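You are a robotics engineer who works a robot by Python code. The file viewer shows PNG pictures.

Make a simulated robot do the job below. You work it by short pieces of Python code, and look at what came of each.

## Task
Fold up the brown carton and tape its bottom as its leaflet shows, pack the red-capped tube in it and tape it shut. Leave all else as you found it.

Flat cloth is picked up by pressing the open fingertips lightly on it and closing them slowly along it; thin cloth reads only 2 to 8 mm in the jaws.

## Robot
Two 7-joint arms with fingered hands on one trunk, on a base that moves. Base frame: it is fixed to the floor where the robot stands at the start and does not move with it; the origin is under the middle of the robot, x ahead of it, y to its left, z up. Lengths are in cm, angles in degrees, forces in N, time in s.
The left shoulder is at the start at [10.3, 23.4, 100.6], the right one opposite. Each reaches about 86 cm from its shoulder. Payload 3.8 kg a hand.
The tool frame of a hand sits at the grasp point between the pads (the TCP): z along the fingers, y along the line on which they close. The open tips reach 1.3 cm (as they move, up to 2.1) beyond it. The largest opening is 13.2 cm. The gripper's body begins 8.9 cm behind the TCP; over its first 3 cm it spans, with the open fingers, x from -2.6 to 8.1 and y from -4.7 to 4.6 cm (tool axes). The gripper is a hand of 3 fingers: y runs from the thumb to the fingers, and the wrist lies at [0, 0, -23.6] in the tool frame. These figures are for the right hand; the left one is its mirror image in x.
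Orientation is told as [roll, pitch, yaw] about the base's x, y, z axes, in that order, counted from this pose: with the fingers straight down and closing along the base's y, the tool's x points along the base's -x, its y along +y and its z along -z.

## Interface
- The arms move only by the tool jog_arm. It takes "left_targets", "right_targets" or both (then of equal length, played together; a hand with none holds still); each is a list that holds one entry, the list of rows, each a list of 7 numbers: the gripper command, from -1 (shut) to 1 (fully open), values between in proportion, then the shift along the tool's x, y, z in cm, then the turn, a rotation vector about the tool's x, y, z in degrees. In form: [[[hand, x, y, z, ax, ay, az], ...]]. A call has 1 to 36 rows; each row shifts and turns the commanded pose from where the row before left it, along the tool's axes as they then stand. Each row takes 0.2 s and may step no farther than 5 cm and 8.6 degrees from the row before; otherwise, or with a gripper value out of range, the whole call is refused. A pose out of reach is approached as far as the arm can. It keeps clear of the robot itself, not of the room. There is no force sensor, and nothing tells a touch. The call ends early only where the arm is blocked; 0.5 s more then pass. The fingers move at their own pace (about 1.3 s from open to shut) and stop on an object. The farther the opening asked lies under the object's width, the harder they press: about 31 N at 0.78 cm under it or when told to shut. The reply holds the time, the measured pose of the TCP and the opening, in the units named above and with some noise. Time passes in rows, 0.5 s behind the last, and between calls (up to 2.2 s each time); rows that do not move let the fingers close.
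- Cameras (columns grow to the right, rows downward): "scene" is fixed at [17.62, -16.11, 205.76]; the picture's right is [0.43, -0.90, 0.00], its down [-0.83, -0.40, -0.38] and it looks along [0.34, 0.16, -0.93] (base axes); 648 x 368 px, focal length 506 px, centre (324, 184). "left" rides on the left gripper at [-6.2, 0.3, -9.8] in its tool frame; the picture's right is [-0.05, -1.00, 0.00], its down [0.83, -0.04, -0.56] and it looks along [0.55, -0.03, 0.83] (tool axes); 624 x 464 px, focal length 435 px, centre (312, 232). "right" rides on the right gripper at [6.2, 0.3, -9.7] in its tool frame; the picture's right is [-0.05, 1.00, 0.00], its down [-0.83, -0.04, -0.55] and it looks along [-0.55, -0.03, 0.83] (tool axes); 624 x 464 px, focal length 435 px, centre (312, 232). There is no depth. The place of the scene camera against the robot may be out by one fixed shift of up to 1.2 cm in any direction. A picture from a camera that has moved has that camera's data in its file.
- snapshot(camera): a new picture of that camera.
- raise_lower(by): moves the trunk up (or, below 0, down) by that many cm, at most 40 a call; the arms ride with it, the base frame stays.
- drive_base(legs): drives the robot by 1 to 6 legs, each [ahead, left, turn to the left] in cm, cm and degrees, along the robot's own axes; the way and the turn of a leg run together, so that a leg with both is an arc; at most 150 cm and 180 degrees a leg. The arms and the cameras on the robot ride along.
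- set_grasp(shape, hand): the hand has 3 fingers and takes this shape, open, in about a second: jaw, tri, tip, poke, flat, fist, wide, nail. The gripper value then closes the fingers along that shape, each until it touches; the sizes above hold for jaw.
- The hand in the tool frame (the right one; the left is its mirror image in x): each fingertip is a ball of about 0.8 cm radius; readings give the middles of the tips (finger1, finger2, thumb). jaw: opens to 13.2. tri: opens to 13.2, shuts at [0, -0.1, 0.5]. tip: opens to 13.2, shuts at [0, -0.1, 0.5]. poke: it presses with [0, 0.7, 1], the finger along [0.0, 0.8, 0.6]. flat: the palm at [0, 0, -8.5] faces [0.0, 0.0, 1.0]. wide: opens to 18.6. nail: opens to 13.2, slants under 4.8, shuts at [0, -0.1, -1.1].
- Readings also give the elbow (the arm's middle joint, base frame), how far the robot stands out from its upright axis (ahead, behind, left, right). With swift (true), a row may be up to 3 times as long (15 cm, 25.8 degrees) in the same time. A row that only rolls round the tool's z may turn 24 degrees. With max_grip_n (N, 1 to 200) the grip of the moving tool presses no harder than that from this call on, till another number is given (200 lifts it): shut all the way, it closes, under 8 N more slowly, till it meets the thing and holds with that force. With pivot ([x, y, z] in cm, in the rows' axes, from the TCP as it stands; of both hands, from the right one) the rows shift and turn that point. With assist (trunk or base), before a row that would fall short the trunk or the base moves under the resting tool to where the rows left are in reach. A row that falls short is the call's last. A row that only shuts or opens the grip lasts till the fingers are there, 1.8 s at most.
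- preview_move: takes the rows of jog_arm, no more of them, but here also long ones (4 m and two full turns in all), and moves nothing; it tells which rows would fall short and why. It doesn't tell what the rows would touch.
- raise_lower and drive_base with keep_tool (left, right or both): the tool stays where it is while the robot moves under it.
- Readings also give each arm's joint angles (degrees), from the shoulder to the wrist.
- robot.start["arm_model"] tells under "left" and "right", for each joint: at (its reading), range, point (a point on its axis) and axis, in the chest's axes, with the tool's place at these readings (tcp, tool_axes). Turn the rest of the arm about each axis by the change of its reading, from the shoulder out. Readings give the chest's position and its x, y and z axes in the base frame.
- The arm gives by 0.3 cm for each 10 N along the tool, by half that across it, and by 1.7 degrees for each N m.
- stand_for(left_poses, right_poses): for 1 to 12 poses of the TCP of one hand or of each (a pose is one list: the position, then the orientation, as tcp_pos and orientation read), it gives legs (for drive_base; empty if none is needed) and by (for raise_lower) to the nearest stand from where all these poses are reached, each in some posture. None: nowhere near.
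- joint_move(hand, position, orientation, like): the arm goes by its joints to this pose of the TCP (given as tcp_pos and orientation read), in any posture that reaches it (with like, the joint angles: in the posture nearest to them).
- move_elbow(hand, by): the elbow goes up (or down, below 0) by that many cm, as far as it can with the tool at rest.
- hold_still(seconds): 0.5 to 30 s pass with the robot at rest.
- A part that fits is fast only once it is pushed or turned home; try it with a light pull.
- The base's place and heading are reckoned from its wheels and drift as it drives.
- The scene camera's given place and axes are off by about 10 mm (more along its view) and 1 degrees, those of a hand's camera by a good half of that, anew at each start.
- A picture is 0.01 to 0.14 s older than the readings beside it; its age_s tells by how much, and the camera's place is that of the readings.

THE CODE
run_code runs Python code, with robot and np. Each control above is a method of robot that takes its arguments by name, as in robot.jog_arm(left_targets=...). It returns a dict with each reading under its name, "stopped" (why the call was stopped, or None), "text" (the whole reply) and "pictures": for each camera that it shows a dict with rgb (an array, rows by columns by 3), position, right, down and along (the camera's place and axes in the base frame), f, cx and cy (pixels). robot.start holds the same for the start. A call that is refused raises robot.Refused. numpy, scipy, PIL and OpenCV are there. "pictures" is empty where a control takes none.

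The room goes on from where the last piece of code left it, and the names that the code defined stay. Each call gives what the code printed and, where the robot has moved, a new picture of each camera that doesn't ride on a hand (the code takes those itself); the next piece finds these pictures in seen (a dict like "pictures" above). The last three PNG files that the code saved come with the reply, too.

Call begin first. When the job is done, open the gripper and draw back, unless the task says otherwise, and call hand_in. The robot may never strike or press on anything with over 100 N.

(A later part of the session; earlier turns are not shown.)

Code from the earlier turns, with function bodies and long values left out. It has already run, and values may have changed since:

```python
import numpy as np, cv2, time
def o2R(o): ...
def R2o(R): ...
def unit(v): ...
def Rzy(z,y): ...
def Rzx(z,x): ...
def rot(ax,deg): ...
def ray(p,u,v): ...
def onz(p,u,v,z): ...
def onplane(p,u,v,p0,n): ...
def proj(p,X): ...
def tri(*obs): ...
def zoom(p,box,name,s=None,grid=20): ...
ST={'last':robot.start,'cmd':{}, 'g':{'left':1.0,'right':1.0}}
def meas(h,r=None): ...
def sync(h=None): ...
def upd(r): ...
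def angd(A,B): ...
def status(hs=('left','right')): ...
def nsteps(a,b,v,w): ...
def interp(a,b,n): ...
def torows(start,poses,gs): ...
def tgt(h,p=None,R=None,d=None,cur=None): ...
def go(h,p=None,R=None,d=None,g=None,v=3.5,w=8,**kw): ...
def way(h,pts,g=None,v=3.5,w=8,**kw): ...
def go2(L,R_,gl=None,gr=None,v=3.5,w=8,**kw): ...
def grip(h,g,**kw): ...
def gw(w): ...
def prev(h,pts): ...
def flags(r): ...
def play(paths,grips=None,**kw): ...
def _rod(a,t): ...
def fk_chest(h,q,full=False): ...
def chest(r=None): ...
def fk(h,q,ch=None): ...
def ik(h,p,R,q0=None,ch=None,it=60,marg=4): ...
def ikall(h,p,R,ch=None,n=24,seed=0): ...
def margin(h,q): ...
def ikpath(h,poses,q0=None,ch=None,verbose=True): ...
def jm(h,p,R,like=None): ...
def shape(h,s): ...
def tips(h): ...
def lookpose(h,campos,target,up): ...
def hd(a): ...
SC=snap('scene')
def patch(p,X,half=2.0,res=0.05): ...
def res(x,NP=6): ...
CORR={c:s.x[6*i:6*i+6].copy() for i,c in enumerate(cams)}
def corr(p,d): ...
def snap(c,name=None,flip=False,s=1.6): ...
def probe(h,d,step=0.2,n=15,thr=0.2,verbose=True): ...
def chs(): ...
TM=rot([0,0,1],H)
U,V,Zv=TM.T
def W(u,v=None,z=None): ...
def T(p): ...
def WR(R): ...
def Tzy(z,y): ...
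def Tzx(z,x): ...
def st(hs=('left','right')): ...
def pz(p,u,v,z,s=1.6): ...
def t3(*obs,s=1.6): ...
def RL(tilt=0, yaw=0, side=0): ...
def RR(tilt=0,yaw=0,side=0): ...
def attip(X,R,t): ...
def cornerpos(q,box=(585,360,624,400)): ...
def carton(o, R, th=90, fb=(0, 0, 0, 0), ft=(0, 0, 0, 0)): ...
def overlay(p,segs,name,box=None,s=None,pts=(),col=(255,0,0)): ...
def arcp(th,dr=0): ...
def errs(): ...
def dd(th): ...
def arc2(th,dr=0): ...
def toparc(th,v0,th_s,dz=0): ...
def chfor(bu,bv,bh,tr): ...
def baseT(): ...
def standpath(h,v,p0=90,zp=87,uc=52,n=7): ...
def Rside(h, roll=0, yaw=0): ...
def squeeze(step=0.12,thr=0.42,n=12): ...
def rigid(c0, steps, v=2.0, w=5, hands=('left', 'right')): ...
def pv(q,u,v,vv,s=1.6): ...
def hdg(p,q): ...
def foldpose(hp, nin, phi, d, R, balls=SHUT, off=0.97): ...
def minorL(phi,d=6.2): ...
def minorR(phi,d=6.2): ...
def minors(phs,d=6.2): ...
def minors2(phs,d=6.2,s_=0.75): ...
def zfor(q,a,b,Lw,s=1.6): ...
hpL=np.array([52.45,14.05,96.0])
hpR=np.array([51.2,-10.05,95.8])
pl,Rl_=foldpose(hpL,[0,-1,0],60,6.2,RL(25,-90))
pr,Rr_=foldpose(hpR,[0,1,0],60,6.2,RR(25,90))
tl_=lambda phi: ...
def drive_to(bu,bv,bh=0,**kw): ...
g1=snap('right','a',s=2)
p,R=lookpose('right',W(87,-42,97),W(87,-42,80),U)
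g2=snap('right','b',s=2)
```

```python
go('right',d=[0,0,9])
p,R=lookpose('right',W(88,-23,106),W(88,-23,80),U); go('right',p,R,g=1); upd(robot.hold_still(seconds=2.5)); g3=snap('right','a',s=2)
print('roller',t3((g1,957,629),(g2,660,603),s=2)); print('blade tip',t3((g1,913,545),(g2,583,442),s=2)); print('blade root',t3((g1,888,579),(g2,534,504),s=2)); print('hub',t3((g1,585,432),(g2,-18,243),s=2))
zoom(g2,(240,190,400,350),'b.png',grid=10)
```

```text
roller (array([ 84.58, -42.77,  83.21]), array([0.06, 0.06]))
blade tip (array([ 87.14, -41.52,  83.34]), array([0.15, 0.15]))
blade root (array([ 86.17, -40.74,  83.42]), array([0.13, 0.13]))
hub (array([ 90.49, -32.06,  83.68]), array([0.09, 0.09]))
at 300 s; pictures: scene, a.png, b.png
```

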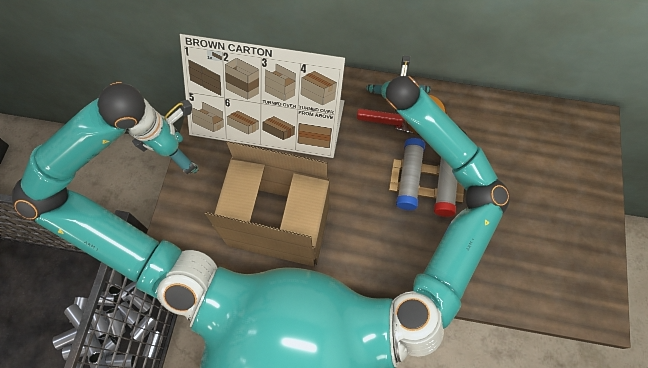

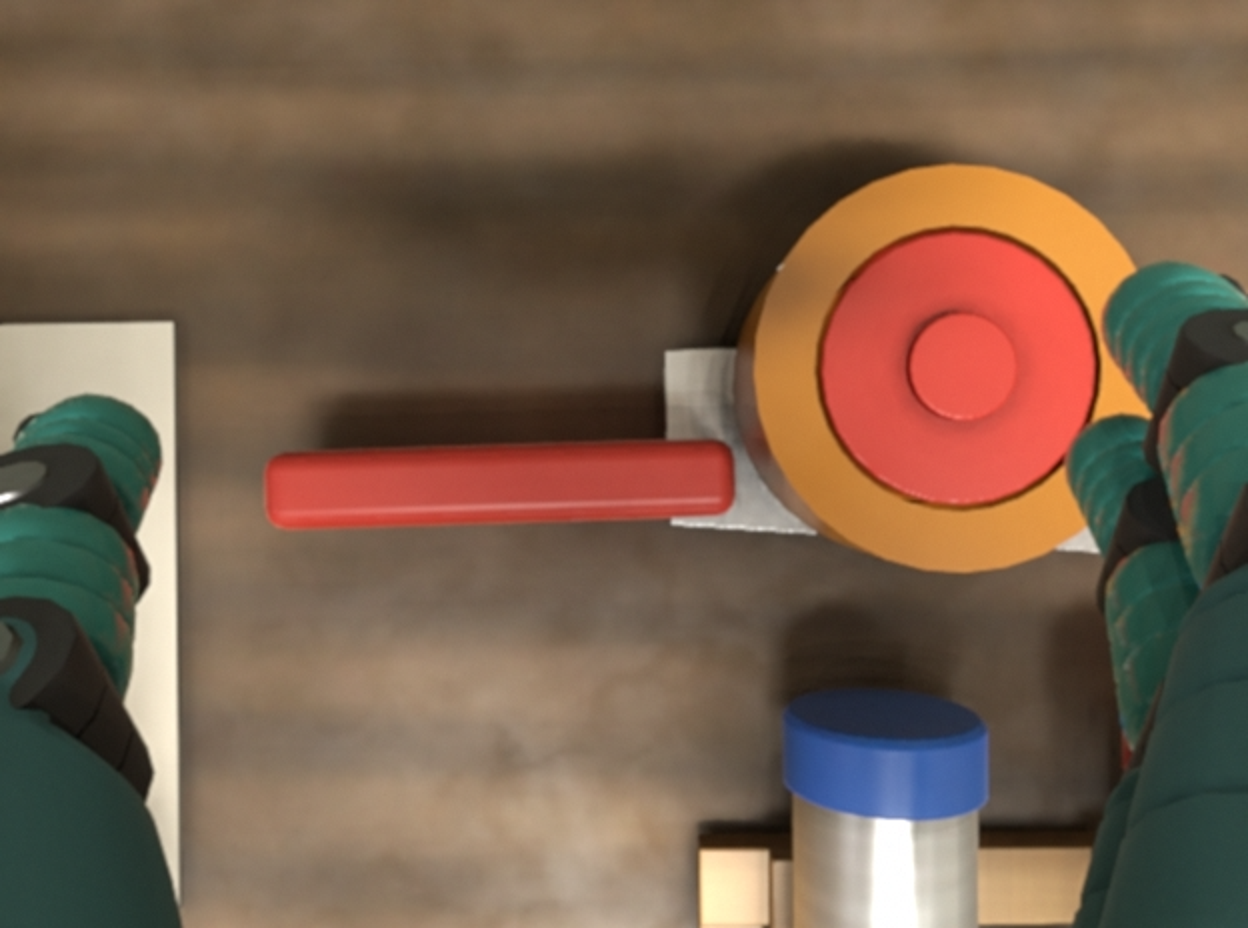

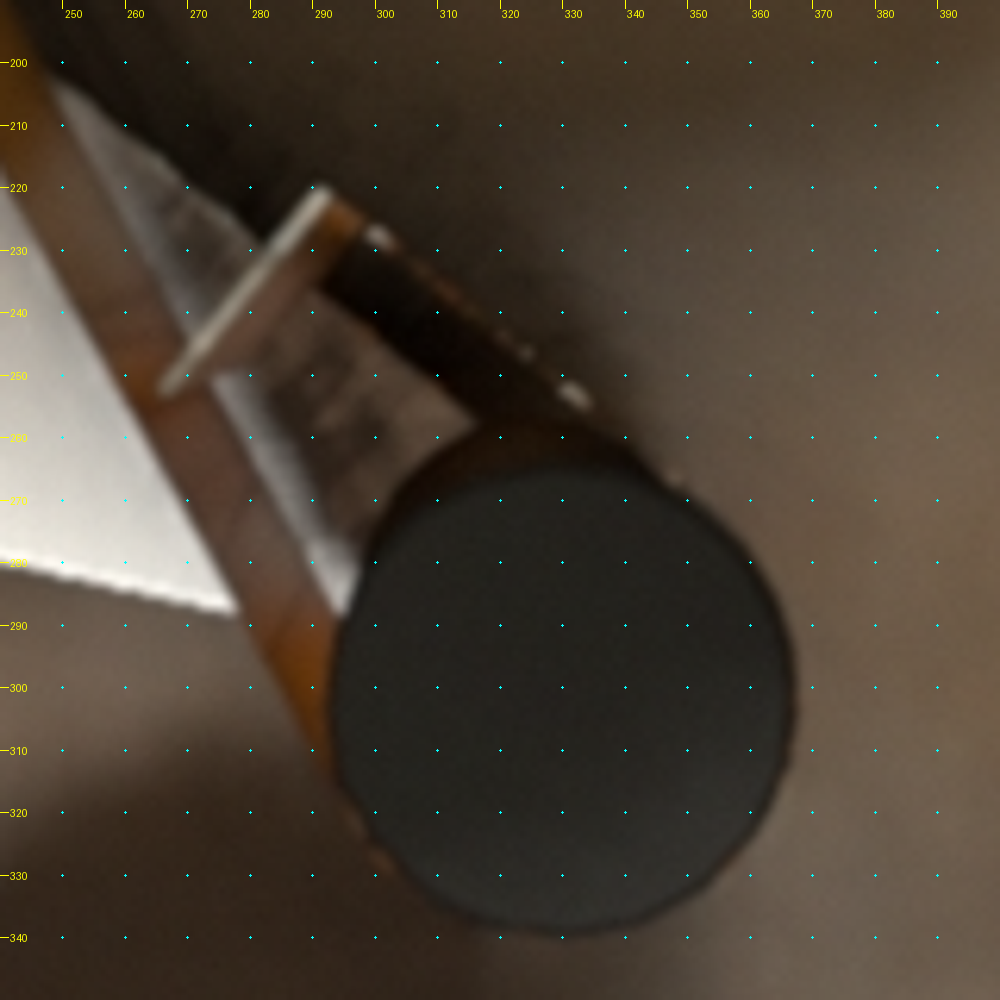

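```python
print('hub',t3((g1,585,432),(g3,962,366),s=2))
print('plate far corner',t3((g1,374,403),(g3,665,351),s=2))
print('rack far-left',t3((g1,400,866),(g3,700,849),s=2), pz(g3,700,849,79.2,2), pz(g1,990,862,79.2,2))
print('handle front top',t3((g1,390,497),(g3,726,443),s=2))
for z in (81.5,82.0): print('handle',z,[pz(g3,*x,z,2) for x in [(266,454),(266,527),(734,440),(734,513)]])
print('roll',[pz(g1,*x,83.3,2) for x in [(400,432),(773,432),(586,243),(586,620)]])
print('roller',[pz(g2,*x,83.4,2) for x in [(586,603),(734,603),(660,529),(660,678)]],'blade',pz(g2,584,441,83.4,2),pz(g2,532,506,83.4,2))
print('plate',[pz(g3,*x,78.3,2) for x in [(665,351),(672,524),(815,533),(1060,549)]],[pz(g2,*x,78.3,2) for x in [(320,543),(440,550),(552,575),(500,407),(630,510)]])
print('tubes far',pz(g1,537,780,83.5,2),pz(g1,866,778,83.5,2),[pz(g2,*x,81.3,2) for x in [(372,825),(688,825)]])
print('leaflet base',pz(g3,175,321,78.2,2))
S=snap('scene'); print('scene hub',pz(corr(SC,CORR['scene']),425.5,110.5,83.7,1))
```

```text
hub (array([ 90.41, -32.03,  83.81]), array([0.02, 0.02]))
plate far corner (array([ 91.67, -24.48,  78.43]), array([0.02, 0.02]))
rack far-left (array([ 75.9 , -25.33,  79.18]), array([0., 0.])) [ 75.91 -25.33  79.2 ] [ 75.79 -45.31  79.2 ]
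handle front top (array([ 88.55, -26.  ,  82.14]), array([0., 0.]))
handle 81.5 [array([ 88.44, -12.75,  81.5 ]), array([ 86.32, -12.73,  81.5 ]), array([ 88.66, -26.3 ,  81.5 ]), array([ 86.55, -26.27,  81.5 ])]
handle 82.0 [array([ 88.42, -12.96,  82.  ]), array([ 86.35, -12.94,  82.  ]), array([ 88.64, -26.24,  82.  ]), array([ 86.57, -26.21,  82.  ])]
roll [array([ 90.48, -26.64,  83.3 ]), array([ 90.33, -37.46,  83.3 ]), array([ 95.88, -32.11,  83.3 ]), array([ 84.94, -31.96,  83.3 ])]
roller [array([ 84.69, -41.58,  83.4 ]), array([ 84.66, -43.96,  83.4 ]), array([ 85.86, -42.79,  83.4 ]), array([ 83.47, -42.75,  83.4 ])] blade [ 87.29 -41.59  83.4 ] [ 86.26 -40.74  83.4 ]
plate [array([ 91.7 , -24.48,  78.3 ]), array([ 86.06, -24.63,  78.3 ]), array([ 85.71, -29.27,  78.3 ]), array([ 85.09, -37.2 ,  78.3 ])] [array([ 85.32, -35.48,  78.3 ]), array([ 85.13, -38.12,  78.3 ]), array([ 84.55, -40.57,  78.3 ]), array([ 88.25, -39.48,  78.3 ]), array([ 85.95, -42.3 ,  78.3 ])]
tubes far [ 80.37 -30.49  83.5 ] [ 80.31 -39.99  83.5 ] [array([ 80.33, -37.45,  81.3 ]), array([ 80.26, -43.29,  81.3 ])]
leaflet base [92.93 -8.41 78.2 ]
scene hub [ 90.18 -32.62  83.7 ]
at 300 s; pictures: none, as the robot has not moved
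```

```python
GUN0=dict(roller=np.array([84.67,-42.77,80.9]),h=unit([-0.0166,1,0]),hub=np.array([90.41,-32.04]),rackFL=np.array([75.9,-25.33]))
go('right',W(70,-32,108),RR(25,-20))
HG=18.2
def gunpose(P,psi,S_,hg=HG):
    # P roller centre (table frame), S_ pull direction; nominal grasp
    S_=unit(S_); z=np.array([0,0,1.]); t=np.radians(psi); h=S_*np.cos(t)+z*np.sin(t); b=-S_*np.sin(t)+z*np.cos(t)
    return W(np.array(P)+hg*h+3.2*b),TM@np.column_stack([-h,-b,np.cross(h,b)])
def tape_wp(c,gam,top):
    S_=np.array([-np.sin(np.radians(gam)),np.cos(np.radians(gam)),0]); c=np.array([c[0],c[1],top])
    wp=[(-17,-5,120),(-13.4,-5,120),(-13.4,0,115),(-12,1.2,100),(-8,1.2,70),(0,1.2,55),(10,1.2,40),(13.4,0,25),(13.4,-7.5,25),(16,-7.5,65)]
    return [gunpose(c+S_*s+[0,0,z],ps,S_) for s,z,ps in wp],S_,c
def hold_wp(c,S_):
    n=np.cross(S_,[0,0,1.])  # towards the left hand's side
    z=np.array([0,0,1.])
    R1=Tzx(-S_*np.sin(0.7)-z*np.cos(0.7),S_-z); R2=Tzx(-n*np.sin(0.5)-z*np.cos(0.5),np.cross(-n*np.sin(0.5)-z*np.cos(0.5),np.cross(n-z,-n*np.sin(0.5)-z*np.cos(0.5))*0+n)*0+S_)
    return [(W(c+S_*6+z*1.5),R1),(W(c+n*7+z*1.5),R2)]
import itertools
def segd(a,b,c,d):
    A=np.linspace(a,b,8)[:,None]; B=np.linspace(c,d,8)[None]; return np.linalg.norm(A-B,axis=2).min()
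res_=[]
t=time.time()
for gam,du,dv,tr in itertools.product([30,45,60,75,90],[42,48,54,60],[-24,-16,-8,0],[4,12]):
    ch=chfor(0,0,0,tr); P,S_,c=tape_wp((du,dv),gam,96.7)
    qs,w=ikpath('right',P,q0=[80,60,-50,80,-10,50,-10],ch=ch,verbose=False)
    ql,wl=ikpath('left',hold_wp(c,S_),q0=[100,60,-50,100,-80,80,-60],ch=ch,verbose=False)
    if max(w[0],wl[0])>0.3 or max(w[1],wl[1])>1: continue
    tor=(ch[0]+ch[1]@[0,0,5],ch[0]+ch[1]@[0,0,-25]); dm=99
    for q,(p,R) in zip(qs,P):
        _,_,pts=fk('right',q,ch); dm=min(dm,segd(pts[3],pts[5],*tor),segd(pts[5],p,*tor),segd(p,p-R[:,0]*12,*tor))
    res_.append((min(min(margin('right',q) for q in qs),min(margin('left',q) for q in ql)),round(min(margin('right',q) for q in qs)),round(min(margin('left',q) for q in ql)),round(dm),gam,du,dv,tr,round(min(abs(q[5]) for q in qs))))
print(time.time()-t)
for r_ in sorted(res_,reverse=True)[:30]: print(r_[1:])
```

```text
19.1346333026886
(4, 11, 16, 45, 54, 0, 12, 0)
at 302 s; pictures: scene
```

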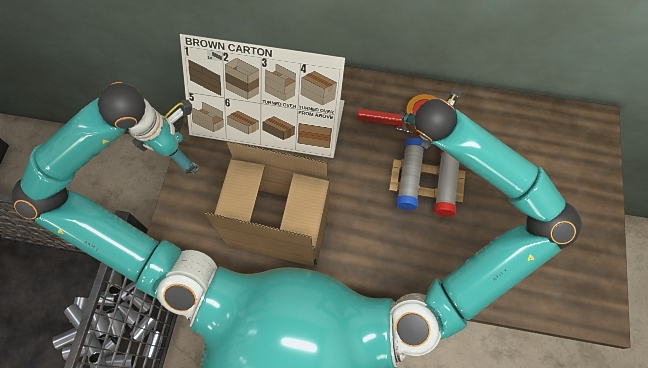

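```python
for gam,du,dv,tr in [(45,54,-8,8),(75,50,-12,8),(20,54,-8,8)]:
    ch=chfor(0,0,0,tr); P,S_,c=tape_wp((du,dv),gam,96.7); print(gam,du,dv,tr)
    q=[80,60,-50,80,-10,50,-10]
    for p,R in P:
        q,e,a=ik('right',p,R,q,ch); wr=T(p-23.6*R[:,2]); sh=T(fk('right',q,ch)[2][1])
        print(np.round(q).astype(int),'%.1f %.1f'%(e,a),'wrist',np.round(wr),'r %.0f'%np.linalg.norm(wr-sh))
    ikpath('left',hold_wp(c,S_),q0=[100,60,-50,100,-80,80,-60],ch=ch)
```

```text
45 54 -8 8
[ 84  78 -56  72   2  31  26] 0.0 0.0 wrist [ 58. -45. 106.] r 54
[ 81  81 -53  83   5  24  24] 0.0 0.0 wrist [ 55. -43. 106.] r 50
[ 90  85 -58  86   0  21  30] 0.0 0.0 wrist [ 54. -42. 112.] r 49
[ 95  90 -59 100  -6  12  26] 0.0 0.0 wrist [ 50. -38. 115.] r 45
[122  95 -86 127  -9 -13   5] 0.0 0.0 wrist [ 41. -28. 116.] r 33
[ 166   79 -134  140  -24  -37   17] 1.5 3.4 wrist [ 32. -19. 115.] r 25
[ 166   49 -111  140   18  -59   -9] 6.4 8.3 wrist [ 22.  -9. 112.] r 20
[ 166   10 -109  140   23 -105   -2] 4.2 8.6 wrist [ 17.  -5. 107.] r 21
[ 166   -6 -125  140   17 -111   17] 2.6 4.3 wrist [ 17.  -5. 100.] r 23
[ 166   14 -143  140  -11 -101   56] 5.7 9.1 wrist [ 23. -10. 107.] r 20
[ 109   53  -59  122 -112   74  -39] 0.0 0.0 elb [ 28.  45. 110.]
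[124  21 -68  24 -64 106 -98] 0.0 0.1 elb [ 34.  27. 114.]
75 50 -12 8
[100  57 -64  42  -6  71  31] 7.0 2.7 wrist [ 72. -42. 106.] r 66
[104  47 -64  16  -7  83  29] 0.0 0.1 wrist [ 68. -41. 106.] r 62
[106  56 -63  34  -7  74  30] 0.0 0.0 wrist [ 67. -41. 112.] r 61
[101  71 -59  64  -7  59  21] 0.0 0.0 wrist [ 62. -40. 115.] r 56
[ 85  89 -45 104  -3  37  -6] 0.0 0.0 wrist [ 49. -36. 116.] r 43
[ 58 104 -21 132  20  23 -40] 0.0 0.0 wrist [ 36. -33. 115.] r 31
[-62 108  95 140  24  28 -62] 3.3 11.0 wrist [ 23. -29. 112.] r 19
[ -62  116   76  140   34   38 -107] 6.3 20.4 wrist [ 16. -27. 107.] r 12
[ -62  133   43  140   58   53 -160] 5.0 16.4 wrist [ 16. -27. 100.] r 15
[-62 112  77 140  40  31 -69] 2.9 9.7 wrist [ 24. -29. 107.] r 20
[ 127   30  -72  118 -116   96   10] 0.0 0.0 elb [ 33.  31. 116.]
[113  42 -59  83 -71  83 -38] 0.0 0.0 elb [ 31.  40. 111.]
20 54 -8 8
[ 29  84   2 112  28 -12  -5] 0.0 0.0 wrist [ 42. -43. 106.] r 40
[ 31  80   2 118  25 -20  -5] 0.0 0.0 wrist [ 40. -40. 106.] r 37
[ 36  89   2 120  30 -23  -4] 0.0 0.0 wrist [ 40. -39. 112.] r 36
[ 52  93  -9 127  27 -34  -9] 0.0 0.0 wrist [ 38. -33. 115.] r 33
[ 74  59 -17 140  23 -75 -55] 0.0 0.0 wrist [ 33. -21. 116.] r 27
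[  72    1  -17  140  -11  -94 -111] 0.0 0.0 wrist [ 29.  -9. 115.] r 27
[  77   -6  -42  127  -31  -95 -109] 0.0 0.0 wrist [ 24.   4. 112.] r 33
[  78   -7  -54  118  -37  -95 -110] 0.0 0.0 wrist [ 22.  11. 107.] r 37
[  70   -2  -62  116  -43  -89 -101] 0.0 0.0 wrist [ 22.  11. 100.] r 38
[ 64  -5 -44 129 -36 -86 -84] 0.0 0.0 wrist [ 25.   3. 107.] r 32
[100  55 -50 110 -92  68 -83] 0.0 0.0 elb [ 26.  47. 107.]
[ 140   22 -120   49  -13   90 -125] 10.9 6.2 elb [ 33.  26. 121.]
at 302 s; pictures: none, as the robot has not moved
```

```python
def tape_wp(c,gam,top,beta=0):
    S_=np.array([-np.sin(np.radians(gam)),np.cos(np.radians(gam)),0]); c=np.array([c[0],c[1],top])
    wp=[(-16,-5,115),(-13.4,-5,115),(-13.4,0,110),(-12,1.2,95),(-8,1.2,70),(0,1.2,55),(10,1.2,45),(13.4,0,30),(13.4,-7.5,30),(16,-7.5,65)]
    P=[gunpose(c+S_*s+[0,0,z],ps,S_) for s,z,ps in wp]
    return [(p,R@rot([0,1,0],-beta)) for p,R in P],S_,c
def besthold(c,S_,ch):
    n=np.cross(S_,[0,0,1.]); z=np.array([0,0,1.]); out=[]
    for X,ds in ((c+S_*6+z*1.5,[S_]),(c+n*7+z*1.5,[n,unit(n+S_)])):
        b=-99
        for d in ds:
            for t in (0.3,0.7):
                zz=-d*np.sin(t)-z*np.cos(t)
                for xx in (d-z,np.cross(zz,z)*np.sign(np.cross(zz,z)@-U)):
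                    if X is not None and len(ds)==1 and xx@z==0: continue
                    q,e,a=ik('left',W(X),Tzx(zz,xx),[100,60,-50,100,-80,80,-60],ch)
                    if e<0.3 and a<1: b=max(b,margin('left',q))
        out.append(b)
    return out
res_=[];t=time.time()
for gam,du,dv,tr,be in itertools.product([25,40,55,70],[50,56,62,68],[-12,-4,4,12],[8],[0,20]):
    ch=chfor(0,0,0,tr); P,S_,c=tape_wp((du,dv),gam,96.7,be)
    qs,w=ikpath('right',P,q0=[80,60,-50,80,-10,50,-10],ch=ch,verbose=False)
    if w[0]>0.3 or w[1]>1: continue
    hm=besthold(c,S_,ch)
    tor=(ch[0]+ch[1]@[0,0,5],ch[0]+ch[1]@[0,0,-25]); dm=99
    for q,(p,R) in zip(qs,P):
        _,_,pts=fk('right',q,ch); dm=min(dm,segd(pts[3],pts[5],*tor),segd(pts[5],p,*tor))
    mr=min(margin('right',q) for q in qs)
    res_.append((min(mr,*hm),round(mr),np.round(hm).tolist(),round(dm),gam,du,dv,tr,be,[round(q[5]) for q in qs[::3]]))
print(time.time()-t)
for r_ in sorted(res_,reverse=True)[:30]: print(r_[1:])
```

```text
17.850947618484497
(28, [26.0, 32.0], 28, 55, 62, 12, 8, 20, [29, 12, -33, -34])
(26, [26.0, 25.0], 25, 40, 56, 12, 8, 20, [-11, -24, -59, -57])
(25, [35.0, 24.0], 27, 40, 62, 4, 8, 20, [5, -8, -48, -48])
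(23, [35.0, 24.0], 22, 40, 62, 4, 8, 0, [10, -8, -71, -77])
(21, [26.0, 25.0], 21, 40, 56, 12, 8, 0, [-10, -27, -81, -85])
(20, [25.0, 37.0], 22, 55, 56, 12, 8, 20, [14, 1, -45, -46])
(19, [26.0, 32.0], 22, 55, 62, 12, 8, 0, [39, 13, -56, -61])
(33, [35.0, 18.0], 29, 40, 62, 12, 8, 20, [-2, -14, -48, -47])
(24, [35.0, 18.0], 24, 40, 62, 12, 8, 0, [0, -17, -69, -74])
(17, [31.0, 18.0], 25, 25, 56, 4, 8, 20, [-25, -40, -70, -66])
(16, [22.0, 31.0], 20, 40, 50, 12, 8, 20, [-19, -33, -69, -67])
(16, [25.0, 37.0], 17, 55, 56, 12, 8, 0, [20, 1, -67, -73])
(16, [26.0, 30.0], 22, 40, 56, 4, 8, 20, [-4, -16, -60, -57])
(15, [27.0, 36.0], 27, 55, 62, 4, 8, 20, [35, 19, -29, -31])
(14, [22.0, 31.0], 18, 40, 50, 12, 8, 0, [-18, -37, -93, -96])
(14, [31.0, 18.0], 23, 25, 56, 4, 8, 0, [-28, -49, -97, -98])
(14, [38.0, 27.0], 27, 40, 62, -4, 8, 20, [14, 2, -44, -44])
(17, [34.0, 14.0], 28, 25, 56, 12, 8, 20, [-31, -46, -67, -66])
(13, [26.0, 20.0], 23, 25, 50, 12, 8, 20, [-37, -55, -76, -76])
(12, [26.0, 30.0], 18, 40, 56, 4, 8, 0, [1, -16, -84, -89])
(12, [18.0, 42.0], 17, 55, 50, 12, 8, 20, [3, -9, -57, -57])
(10, [18.0, 42.0], 12, 55, 50, 12, 8, 0, [9, -8, -79, -86])
(10, [38.0, 27.0], 20, 40, 62, -4, 8, 0, [22, 3, -69, -75])
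(10, [34.0, 14.0], 24, 25, 56, 12, 8, 0, [-40, -60, -91, -92])
(9, [33.0, 21.0], 23, 25, 56, -4, 8, 20, [-16, -30, -70, -65])
(9, [27.0, 36.0], 20, 55, 62, 4, 8, 0, [50, 21, -55, -60])
(9, [23.0, 46.0], 24, 70, 56, 12, 8, 20, [54, 27, -21, -23])
(8, [33.0, 21.0], 20, 25, 56, -4, 8, 0, [-13, -34, -101, -101])
(6, [25.0, 41.0], 22, 55, 56, 4, 8, 20, [21, 8, -41, -42])
(6, [26.0, 20.0], 21, 25, 50, 12, 8, 0, [-48, -72, -101, -102])
at 302 s; pictures: none, as the robot has not moved
```

```python
BETA=15
def gungrasp(roller,h,hg=HG,beta=BETA):
    h=unit(h); b=np.cross([0,0,1.],h)*-1
    R=TM@np.column_stack([-h,-b,np.cross(h,b)])@rot([0,1,0],-beta)
    X=np.array(roller)+hg*h+3.2*b
    return W(X)-R@[0,0,0.5],R
pg,Rg=gungrasp(GUN0['roller'],GUN0['h']); print(T(pg),T(Rg[:,2]),T(Rg[:,1]))
prev('right',[(pg+[0,0,10],Rg),(pg,Rg)])
go('right',pg+[0,0,9],Rg,g=gw(5)); upd(robot.hold_still(seconds=1)); st(['right']); q=snap('right','a')
print([pz(q,*x,82.0) for x in [(499,371)]])
```

```text
[ 87.57 -24.65  81.38] [-0.    0.26 -0.97] [-1.   -0.02  0.  ]
every row is in reach
right fingertips at the last pose, as now bent (base frame): [[84.3, -4.2, 80.7], [83.7, -1.9, 81.3], [98.3, 1.0, 81.1]]
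R T [ 87.64 -24.48  90.59] z [-0.    0.26 -0.96] y [-1.   -0.02 -0.  ] w 5.02 | err [0.07 0.17 0.21] 0.4 | q [124  48 -77  46 -71  91  26] elb [ 60. -41. 109.]
[array([ 87.72, -14.43,  82.  ])]
at 305 s; pictures: scene, a.png
```

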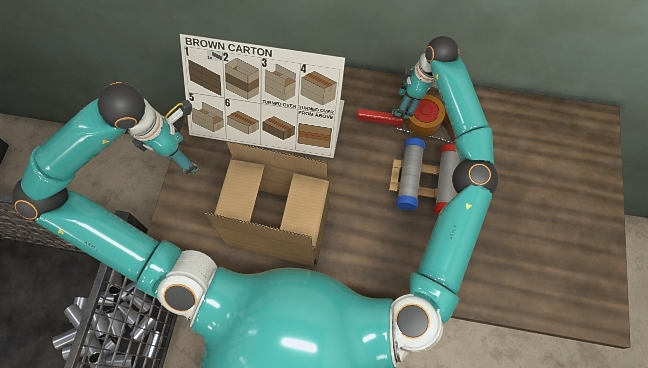

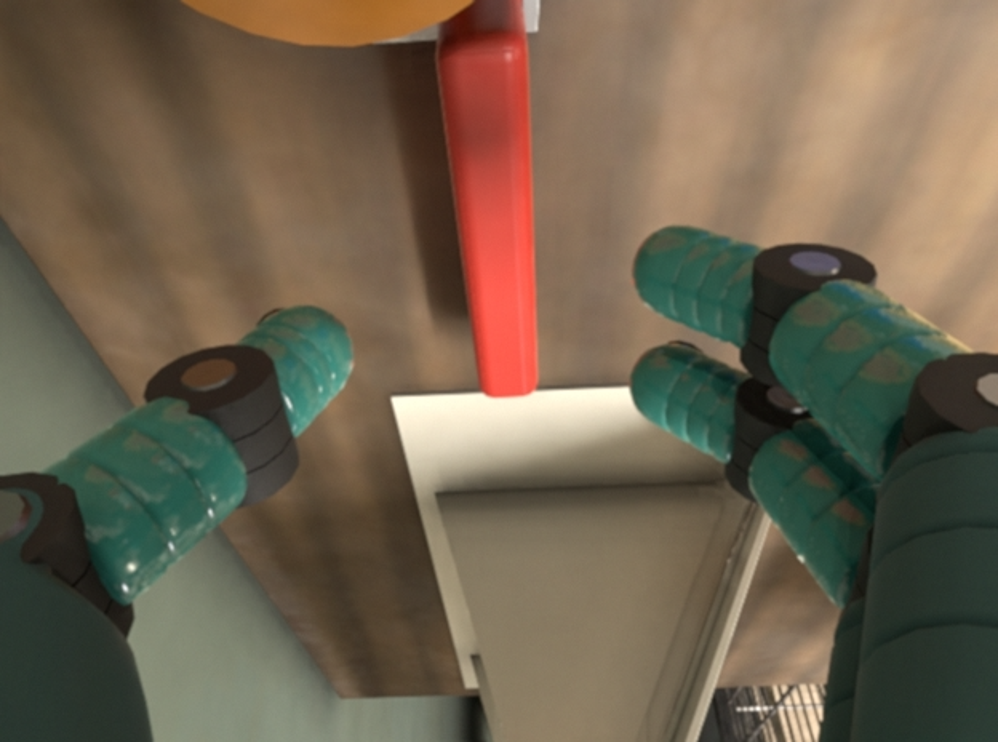

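```python
print(t3((q,508,395),(g3,266*0.8,490*0.8)),t3((q,481,52),(g3,728*0.8,477*0.8)))
print(pz(q,438,58,81.8),pz(q,528,55,81.8),pz(q,480,390,81.8),pz(q,538,388,81.8))
go('right',pg+W([0,-0.1,-0.15]),Rg,v=1.2); st(['right']); print(T(tips('right'))); q0=snap('right','a')
grip('right',-1); upd(robot.hold_still(seconds=2)); st(['right']); print(ST['last']['right_fingertips']); q1=snap('right','b')
```

```text
(array([ 87.42, -12.9 ,  81.89]), array([0.02, 0.02])) (array([ 87.62, -26.03,  82.22]), array([0.03, 0.03]))
[ 88.71 -25.76  81.8 ] [ 86.53 -25.72  81.8 ] [ 88.49 -13.16  81.8 ] [ 86.3  -13.14  81.8 ]
R T [ 87.78 -24.95  81.38] z [-0.    0.26 -0.96] y [-1.   -0.02 -0.  ] w 5.02 | err [ 0.21 -0.2   0.15] 0.3 | q [116  48 -77  50 -73  82  26] elb [ 60. -42. 104.]
[[ 84.55 -26.04  80.54]
 [ 84.48 -23.79  81.2 ]
 [ 91.1  -24.81  81.06]]
R T [ 87.76 -24.93  81.35] z [-0.    0.26 -0.96] y [-1.   -0.02 -0.  ] w 1.93 | err [ 0.19 -0.18  0.12] 0.3 | q [116  48 -78  50 -73  82  26] elb [ 60. -42. 104.]
[[1.19, 1.62, 0.53], [-1.22, 1.64, 0.47], [-0.01, -1.61, 0.26]]
at 312 s; pictures: scene, a.png, b.png
```

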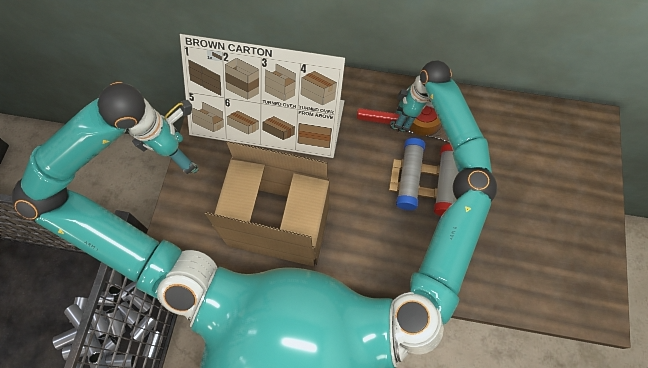

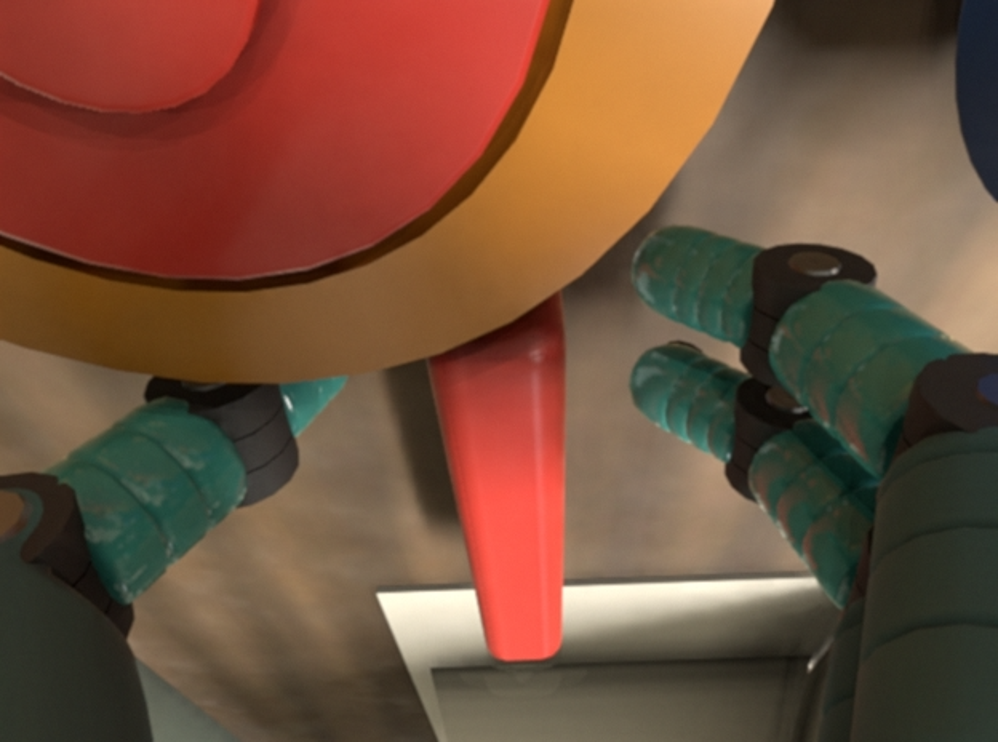

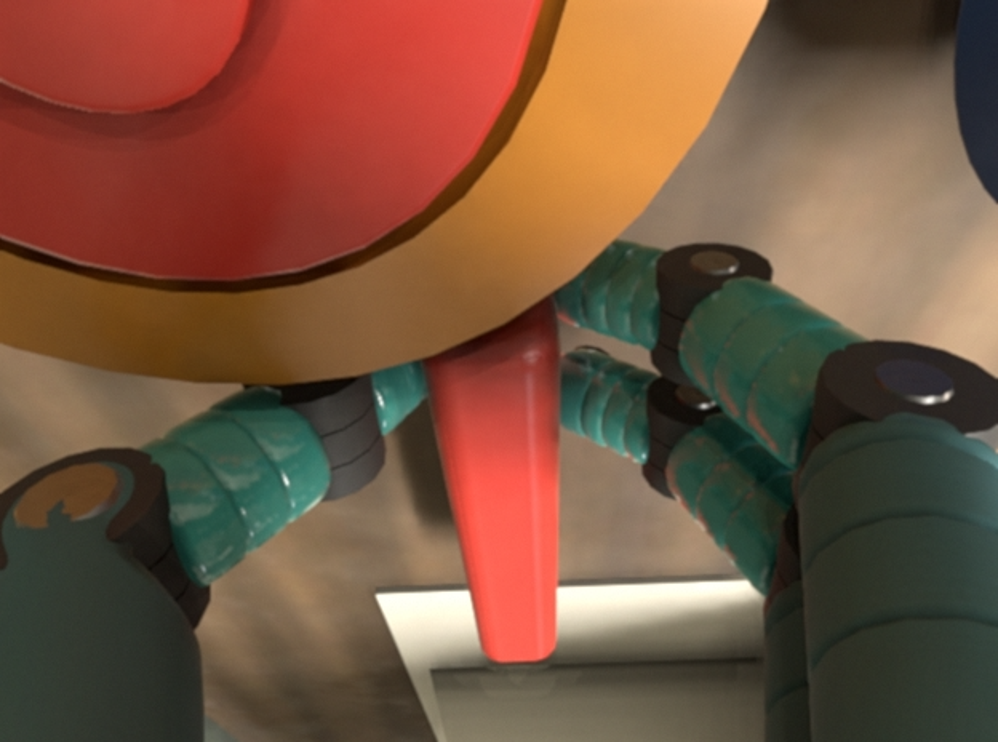

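```python
def hend(q):
    a=q['rgb'].astype(int); m=(a[...,0]>1.7*a[...,1])&(a[...,0]>1.7*a[...,2])&(a[...,0]>70); m[:290]=False; m[:,:250]=False; m[:,400:]=False
    n,lab,stt,cen=cv2.connectedComponentsWithStats(m.astype(np.uint8)); k=1+np.argmax(stt[1:,4]); yy,xx=np.nonzero(lab==k); ym=yy.max(); s=(yy>ym-22)&(yy<ym-8)
    return round(xx[s].mean(),1),round(np.mean([yy[xx==x].max() for x in range(int(xx[s].mean())-8,int(xx[s].mean())+9)]),1),round(s.sum()/13,1)
PG0=meas('right'); print(hend(q1))
go('right',d=[0,0,2],v=0.5); q=snap('right'); print(hend(q)); st(['right'])
upd(robot.hold_still(seconds=2)); q=snap('right','a'); print(hend(q)); print(ST['last']['right_fingertips'])
```

```text
(np.float64(323.6), np.float64(414.0), np.float64(47.3))
(np.float64(322.7), np.float64(439.0), np.float64(49.2))
R T [ 87.76 -24.9   83.31] z [-0.01  0.27 -0.96] y [-1.   -0.02  0.  ] w 1.94 | err [ 0.2  -0.16  0.08] 0.5 | q [118  48 -77  49 -72  84  26] elb [ 60. -42. 105.]
(np.float64(322.5), np.float64(441.0), np.float64(49.8))
[[1.19, 1.62, 0.53], [-1.15, 1.61, 0.39], [-0.01, -1.61, 0.26]]
at 315 s; pictures: scene, a.png
```

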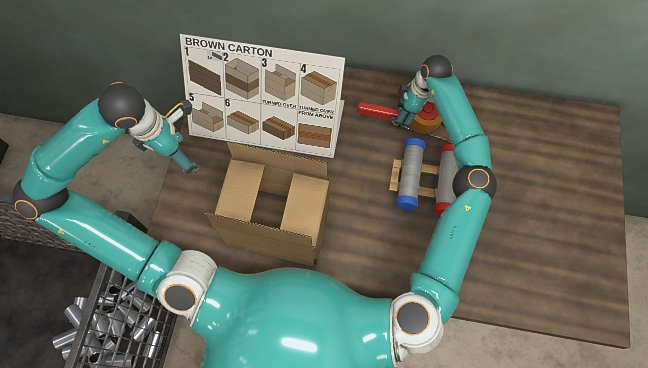

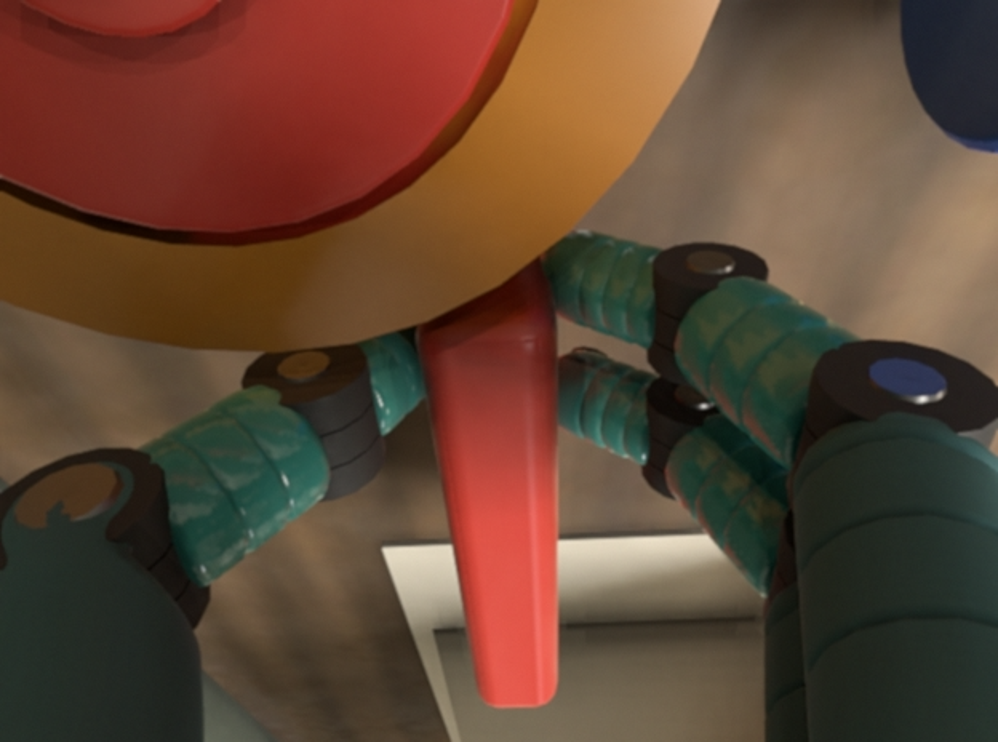

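```python
go('right',d=[0,0,-1.95],v=0.4); q=snap('right'); print(hend(q)); st(['right'])
grip('right',gw(5)); upd(robot.hold_still(seconds=1.5))
go('right',d=[0,0,10],v=2)
p,R=lookpose('right',W(89,-33,110),W(89,-33,80),U); go('right',p,R,g=1); upd(robot.hold_still(seconds=2)); g4=snap('right','a',s=2)
```

```text
(np.float64(323.0), np.float64(416.0), np.float64(47.0))
R T [ 87.82 -24.66  81.27] z [ 0.    0.26 -0.97] y [-1.   -0.02 -0.01] w 1.94 | err [ 0.25  0.09 -0.01] 0.3 | q [116  48 -77  50 -73  82  26] elb [ 60. -42. 104.]
at 325 s; pictures: scene, a.png
```

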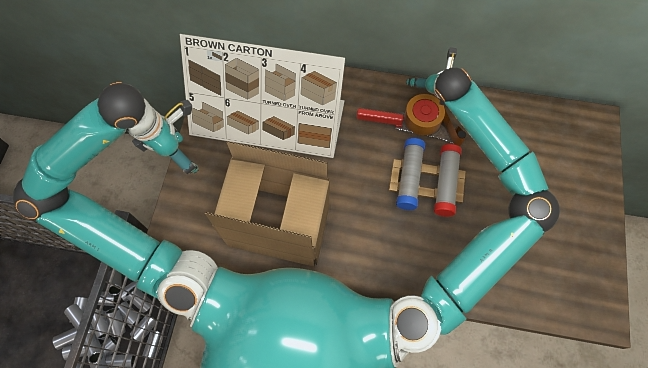

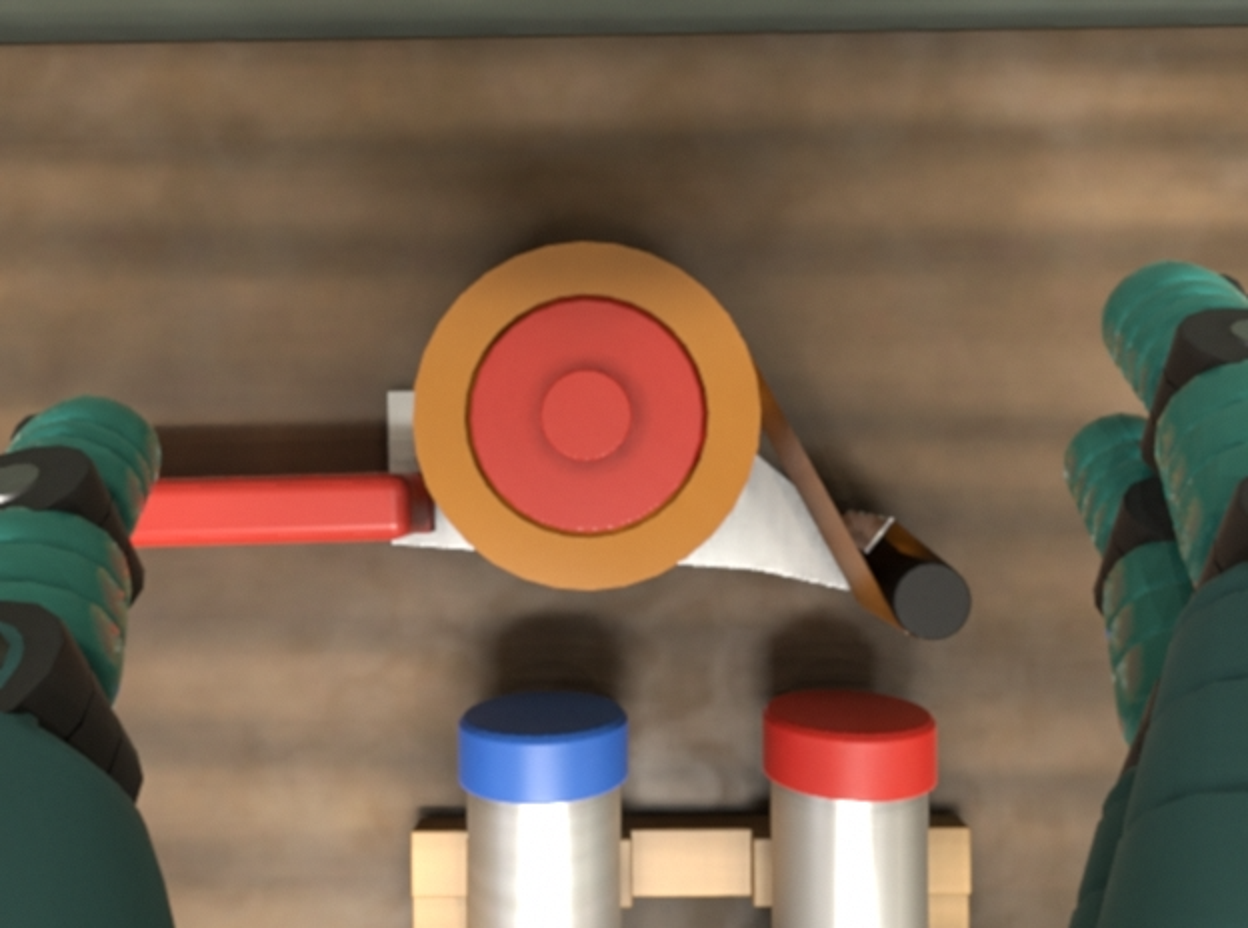

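```python
def gunfrom(q,hubpx,rollerpx,s=2):
    hub=pz(q,*hubpx,83.8,s); ro=pz(q,*rollerpx,83.4,s); d=(hub-ro)*[1,1,0]; print('hub',hub,'roller',ro,'dist',np.linalg.norm(d))
    h=rot([0,0,1],29.1)@unit(d); return dict(hub=np.array([hub[0],hub[1],80.9]),h=h)
G=gunfrom(g4,(586,414),(932,600)); print(G)
AY=48
def rollR(h,b,ay=AY):
    y=-(np.cos(np.radians(ay))*h+np.sin(np.radians(ay))*b); return Tzy(np.cross(h,b),y)
def rollgrasp(G):
    h=G['h']; b=np.cross(h,[0,0,1.]); R=rollR(h,b); return W(G['hub'])-R@[0,0,0.45]-[0,0,0.1],R
pg,Rg=rollgrasp(G); print(T(pg),T(Rg[:,0]),T(Rg[:,1]))
ikpath('right',[(pg+[0,0,6],Rg),(pg,Rg)]); prev('right',[(pg+[0,0,6],Rg),(pg,Rg)])
```

```text
hub [ 90.57 -32.08  83.8 ] roller [ 84.66 -42.77  83.4 ] dist 12.220426156256515
{'hub': array([ 90.57, -32.08,  80.9 ]), 'h': array([-0.,  1.,  0.])}
[ 90.57 -32.08  81.25] [ 0.67 -0.74  0.  ] [-0.74 -0.67  0.  ]
[126  38 -85  24 -80  95 -29] 0.0 0.0 elb [ 68. -19. 108.]
[120  40 -85  30 -80  89 -26] 0.0 0.0 elb [ 69. -21. 105.]
every row is in reach
right fingertips at the last pose, as now bent (base frame): [[93.0, -14.4, 80.8], [91.0, -13.1, 80.8], [100.0, -1.2, 80.9]]
at 325 s; pictures: scene
```

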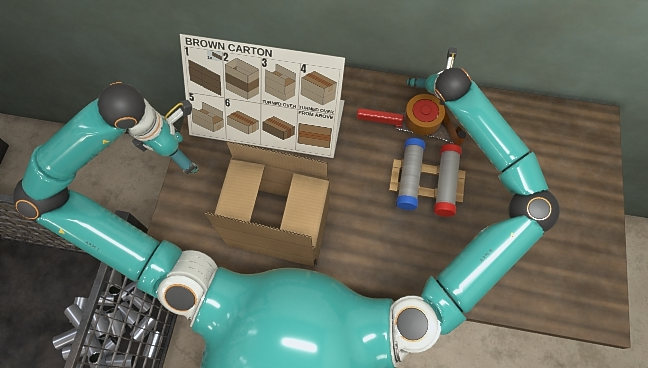

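```python
go('right',pg+[0,0,6],Rg); e=meas('right')[0]-ST['cmd']['right'][0]; st(['right'])
go('right',pg-e*[1,1,0],Rg,v=1.0); st(['right']); print(T(tips('right')), np.linalg.norm((T(tips('right'))-G['hub'])[:,:2],axis=1)); q0=snap('right','a')
```

```text
R T [ 90.61 -32.13  87.29] z [-0.  0. -1.] y [-0.74 -0.67 -0.  ] w 13.15 | err [ 0.05 -0.05  0.04] 0.2 | q [125  37 -83  22 -82  95 -30] elb [ 61. -36. 108.]
R T [ 90.69 -32.08  81.39] z [-0. -0. -1.] y [-0.74 -0.67  0.  ] w 13.15 | err [ 0.17 -0.06  0.14] 0.2 | q [120  38 -83  27 -82  89 -28] elb [ 61. -37. 105.]
[[ 86.03 -37.98  80.88]
 [ 84.4  -36.17  80.94]
 [ 96.24 -27.01  81.04]] [7.44 7.41 7.6 ]
at 329 s; pictures: scene, a.png
```

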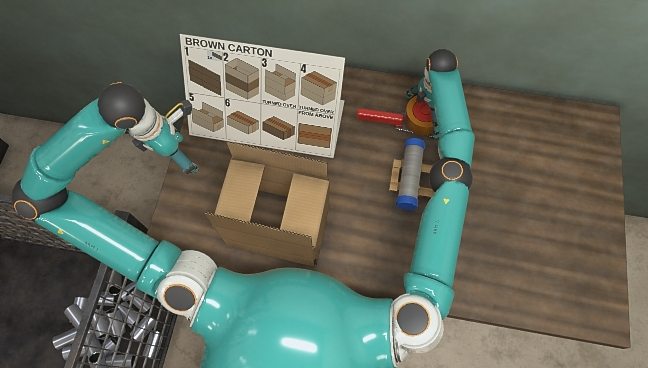

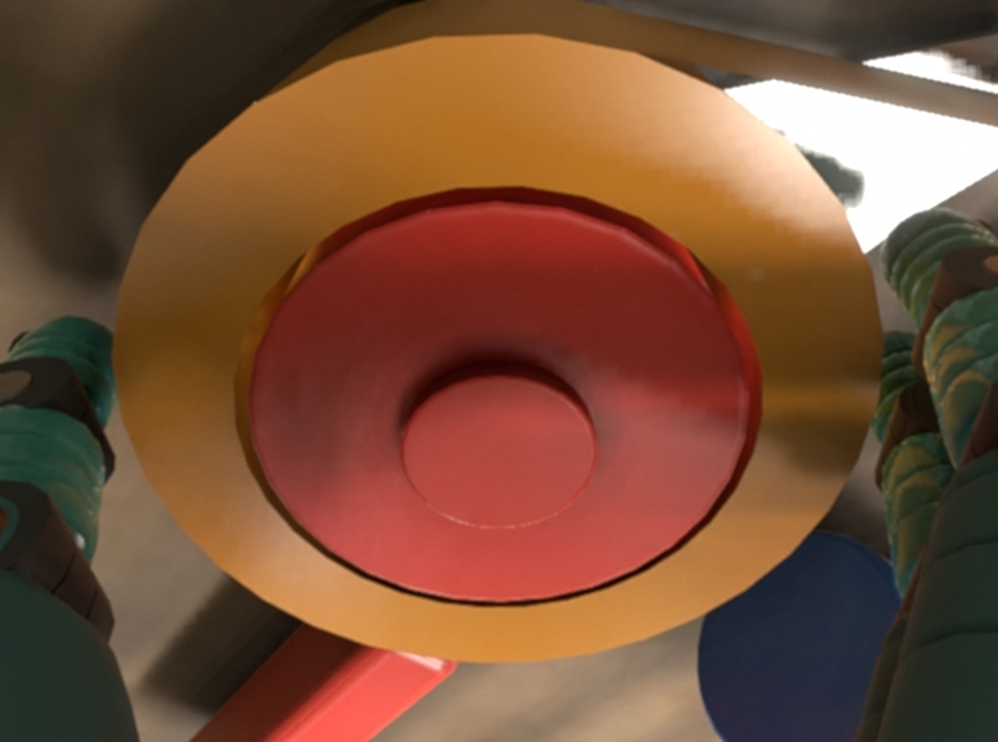

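```python
go('right',d=[0,0,-0.5],v=0.5); grip('right',-1); upd(robot.hold_still(seconds=1.5)); st(['right']); print(ST['last']['right_fingertips']); q1=snap('right','a'); PG1=meas('right')
go('right',R=rot([0,0,1],6)@Rg,w=1.5); q2=snap('right','b'); st(['right'])
```

```text
R T [ 90.7  -32.04  81.07] z [-0. -0. -1.] y [-0.74 -0.67  0.  ] w 9.84 | err [ 0.18 -0.01  0.32] 0.3 | q [119  38 -83  27 -82  89 -28] elb [ 61. -37. 105.]
[[1.16, 5.68, 0.49], [-1.2, 5.75, 0.55], [-0.04, -5.81, 0.37]]
R T [ 90.67 -32.16  80.86] z [ 0.   -0.01 -1.  ] y [-0.67 -0.74  0.01] w 9.8 | err [ 0.15 -0.14  0.11] 0.5 | q [119  39 -83  29 -82  89 -32] elb [ 61. -37. 105.]
at 334 s; pictures: scene, a.png, b.png
```

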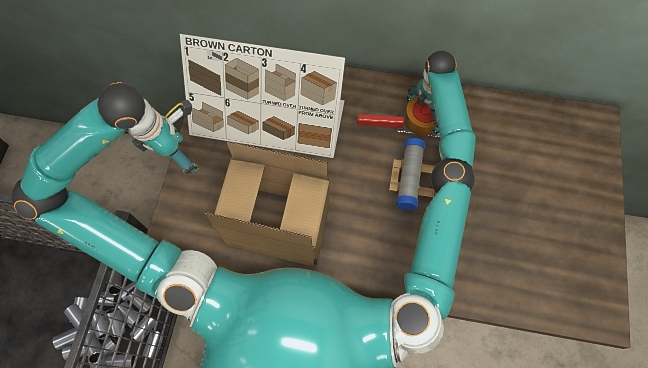

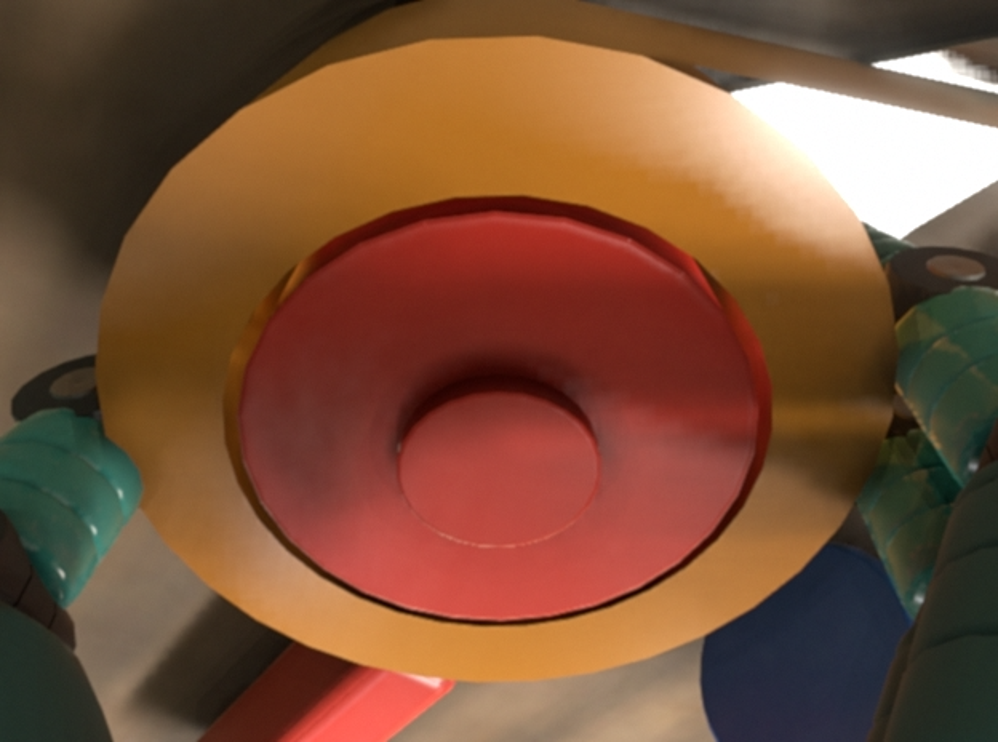

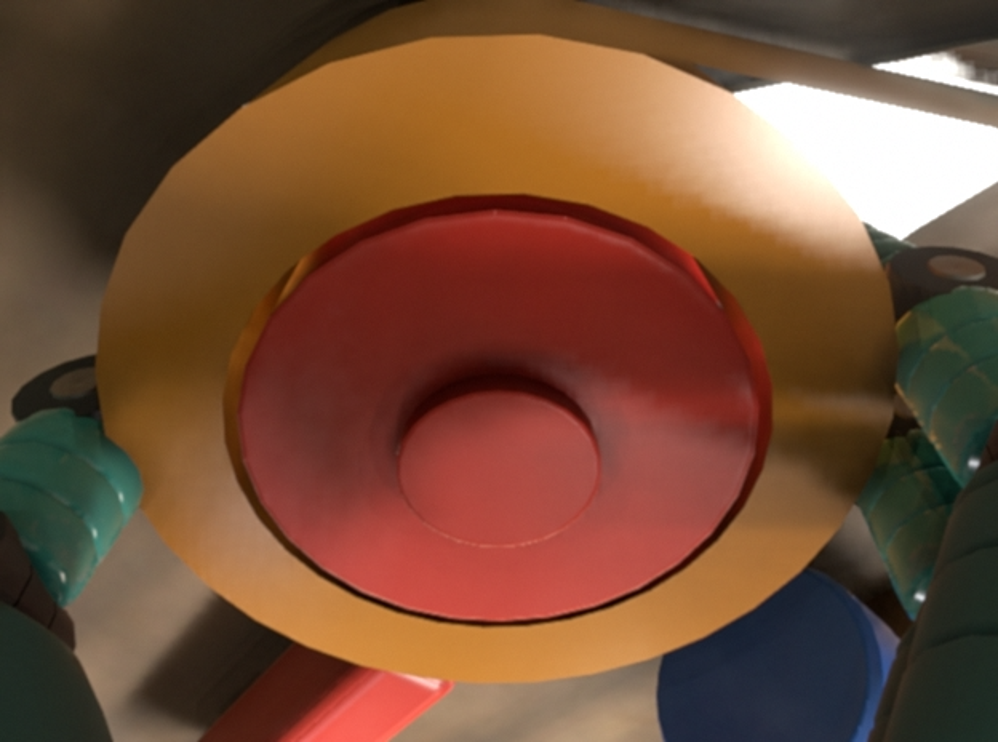

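```python
def gunfeat(q):
    a=q['rgb'].astype(int); m=((a[...,0]>1.75*a[...,1])&(a[...,0]>1.6*a[...,2])&(a[...,0]>45)&(a[...,1]<a[...,2]+22)).astype(np.uint8)
    m=cv2.morphologyEx(m,cv2.MORPH_OPEN,np.ones((3,3)))
    n,lab,stt,cen=cv2.connectedComponentsWithStats(m); o=np.argsort(-stt[1:,4])[:2]+1
    return [(np.round(cen[k],1).tolist(),stt[k].tolist()) for k in o]
print(gunfeat(q1)); print(gunfeat(q2))
go('right',d=[0,0,4],v=0.7); q=snap('right'); print(gunfeat(q)); st(['right'])
upd(robot.hold_still(seconds=3)); q=snap('right','a'); print(gunfeat(q)); print(ST['last']['right_fingertips'])
```

```text
[([314.2, 256.7], [148, 124, 334, 266, 69131]), ([201.6, 439.0], [126, 402, 157, 62, 5810])]
[([314.0, 256.3], [148, 122, 334, 269, 69250]), ([201.0, 439.2], [126, 402, 157, 62, 5714])]
[([310.3, 260.1], [142, 133, 339, 255, 65388]), ([210.5, 435.1], [158, 400, 124, 64, 4801])]
R T [ 90.76 -32.27  84.84] z [ 0.  0. -1.] y [-0.67 -0.74  0.  ] w 9.8 | err [ 0.24 -0.25  0.09] 0.1 | q [123  38 -82  26 -82  93 -34] elb [ 61. -37. 107.]
[([309.4, 260.6], [141, 134, 339, 255, 65166]), ([210.2, 435.2], [157, 400, 125, 64, 4931])]
[[1.16, 5.68, 0.49], [-1.2, 5.75, 0.55], [-0.04, -5.81, 0.37]]
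at 339 s; pictures: scene, a.png
```

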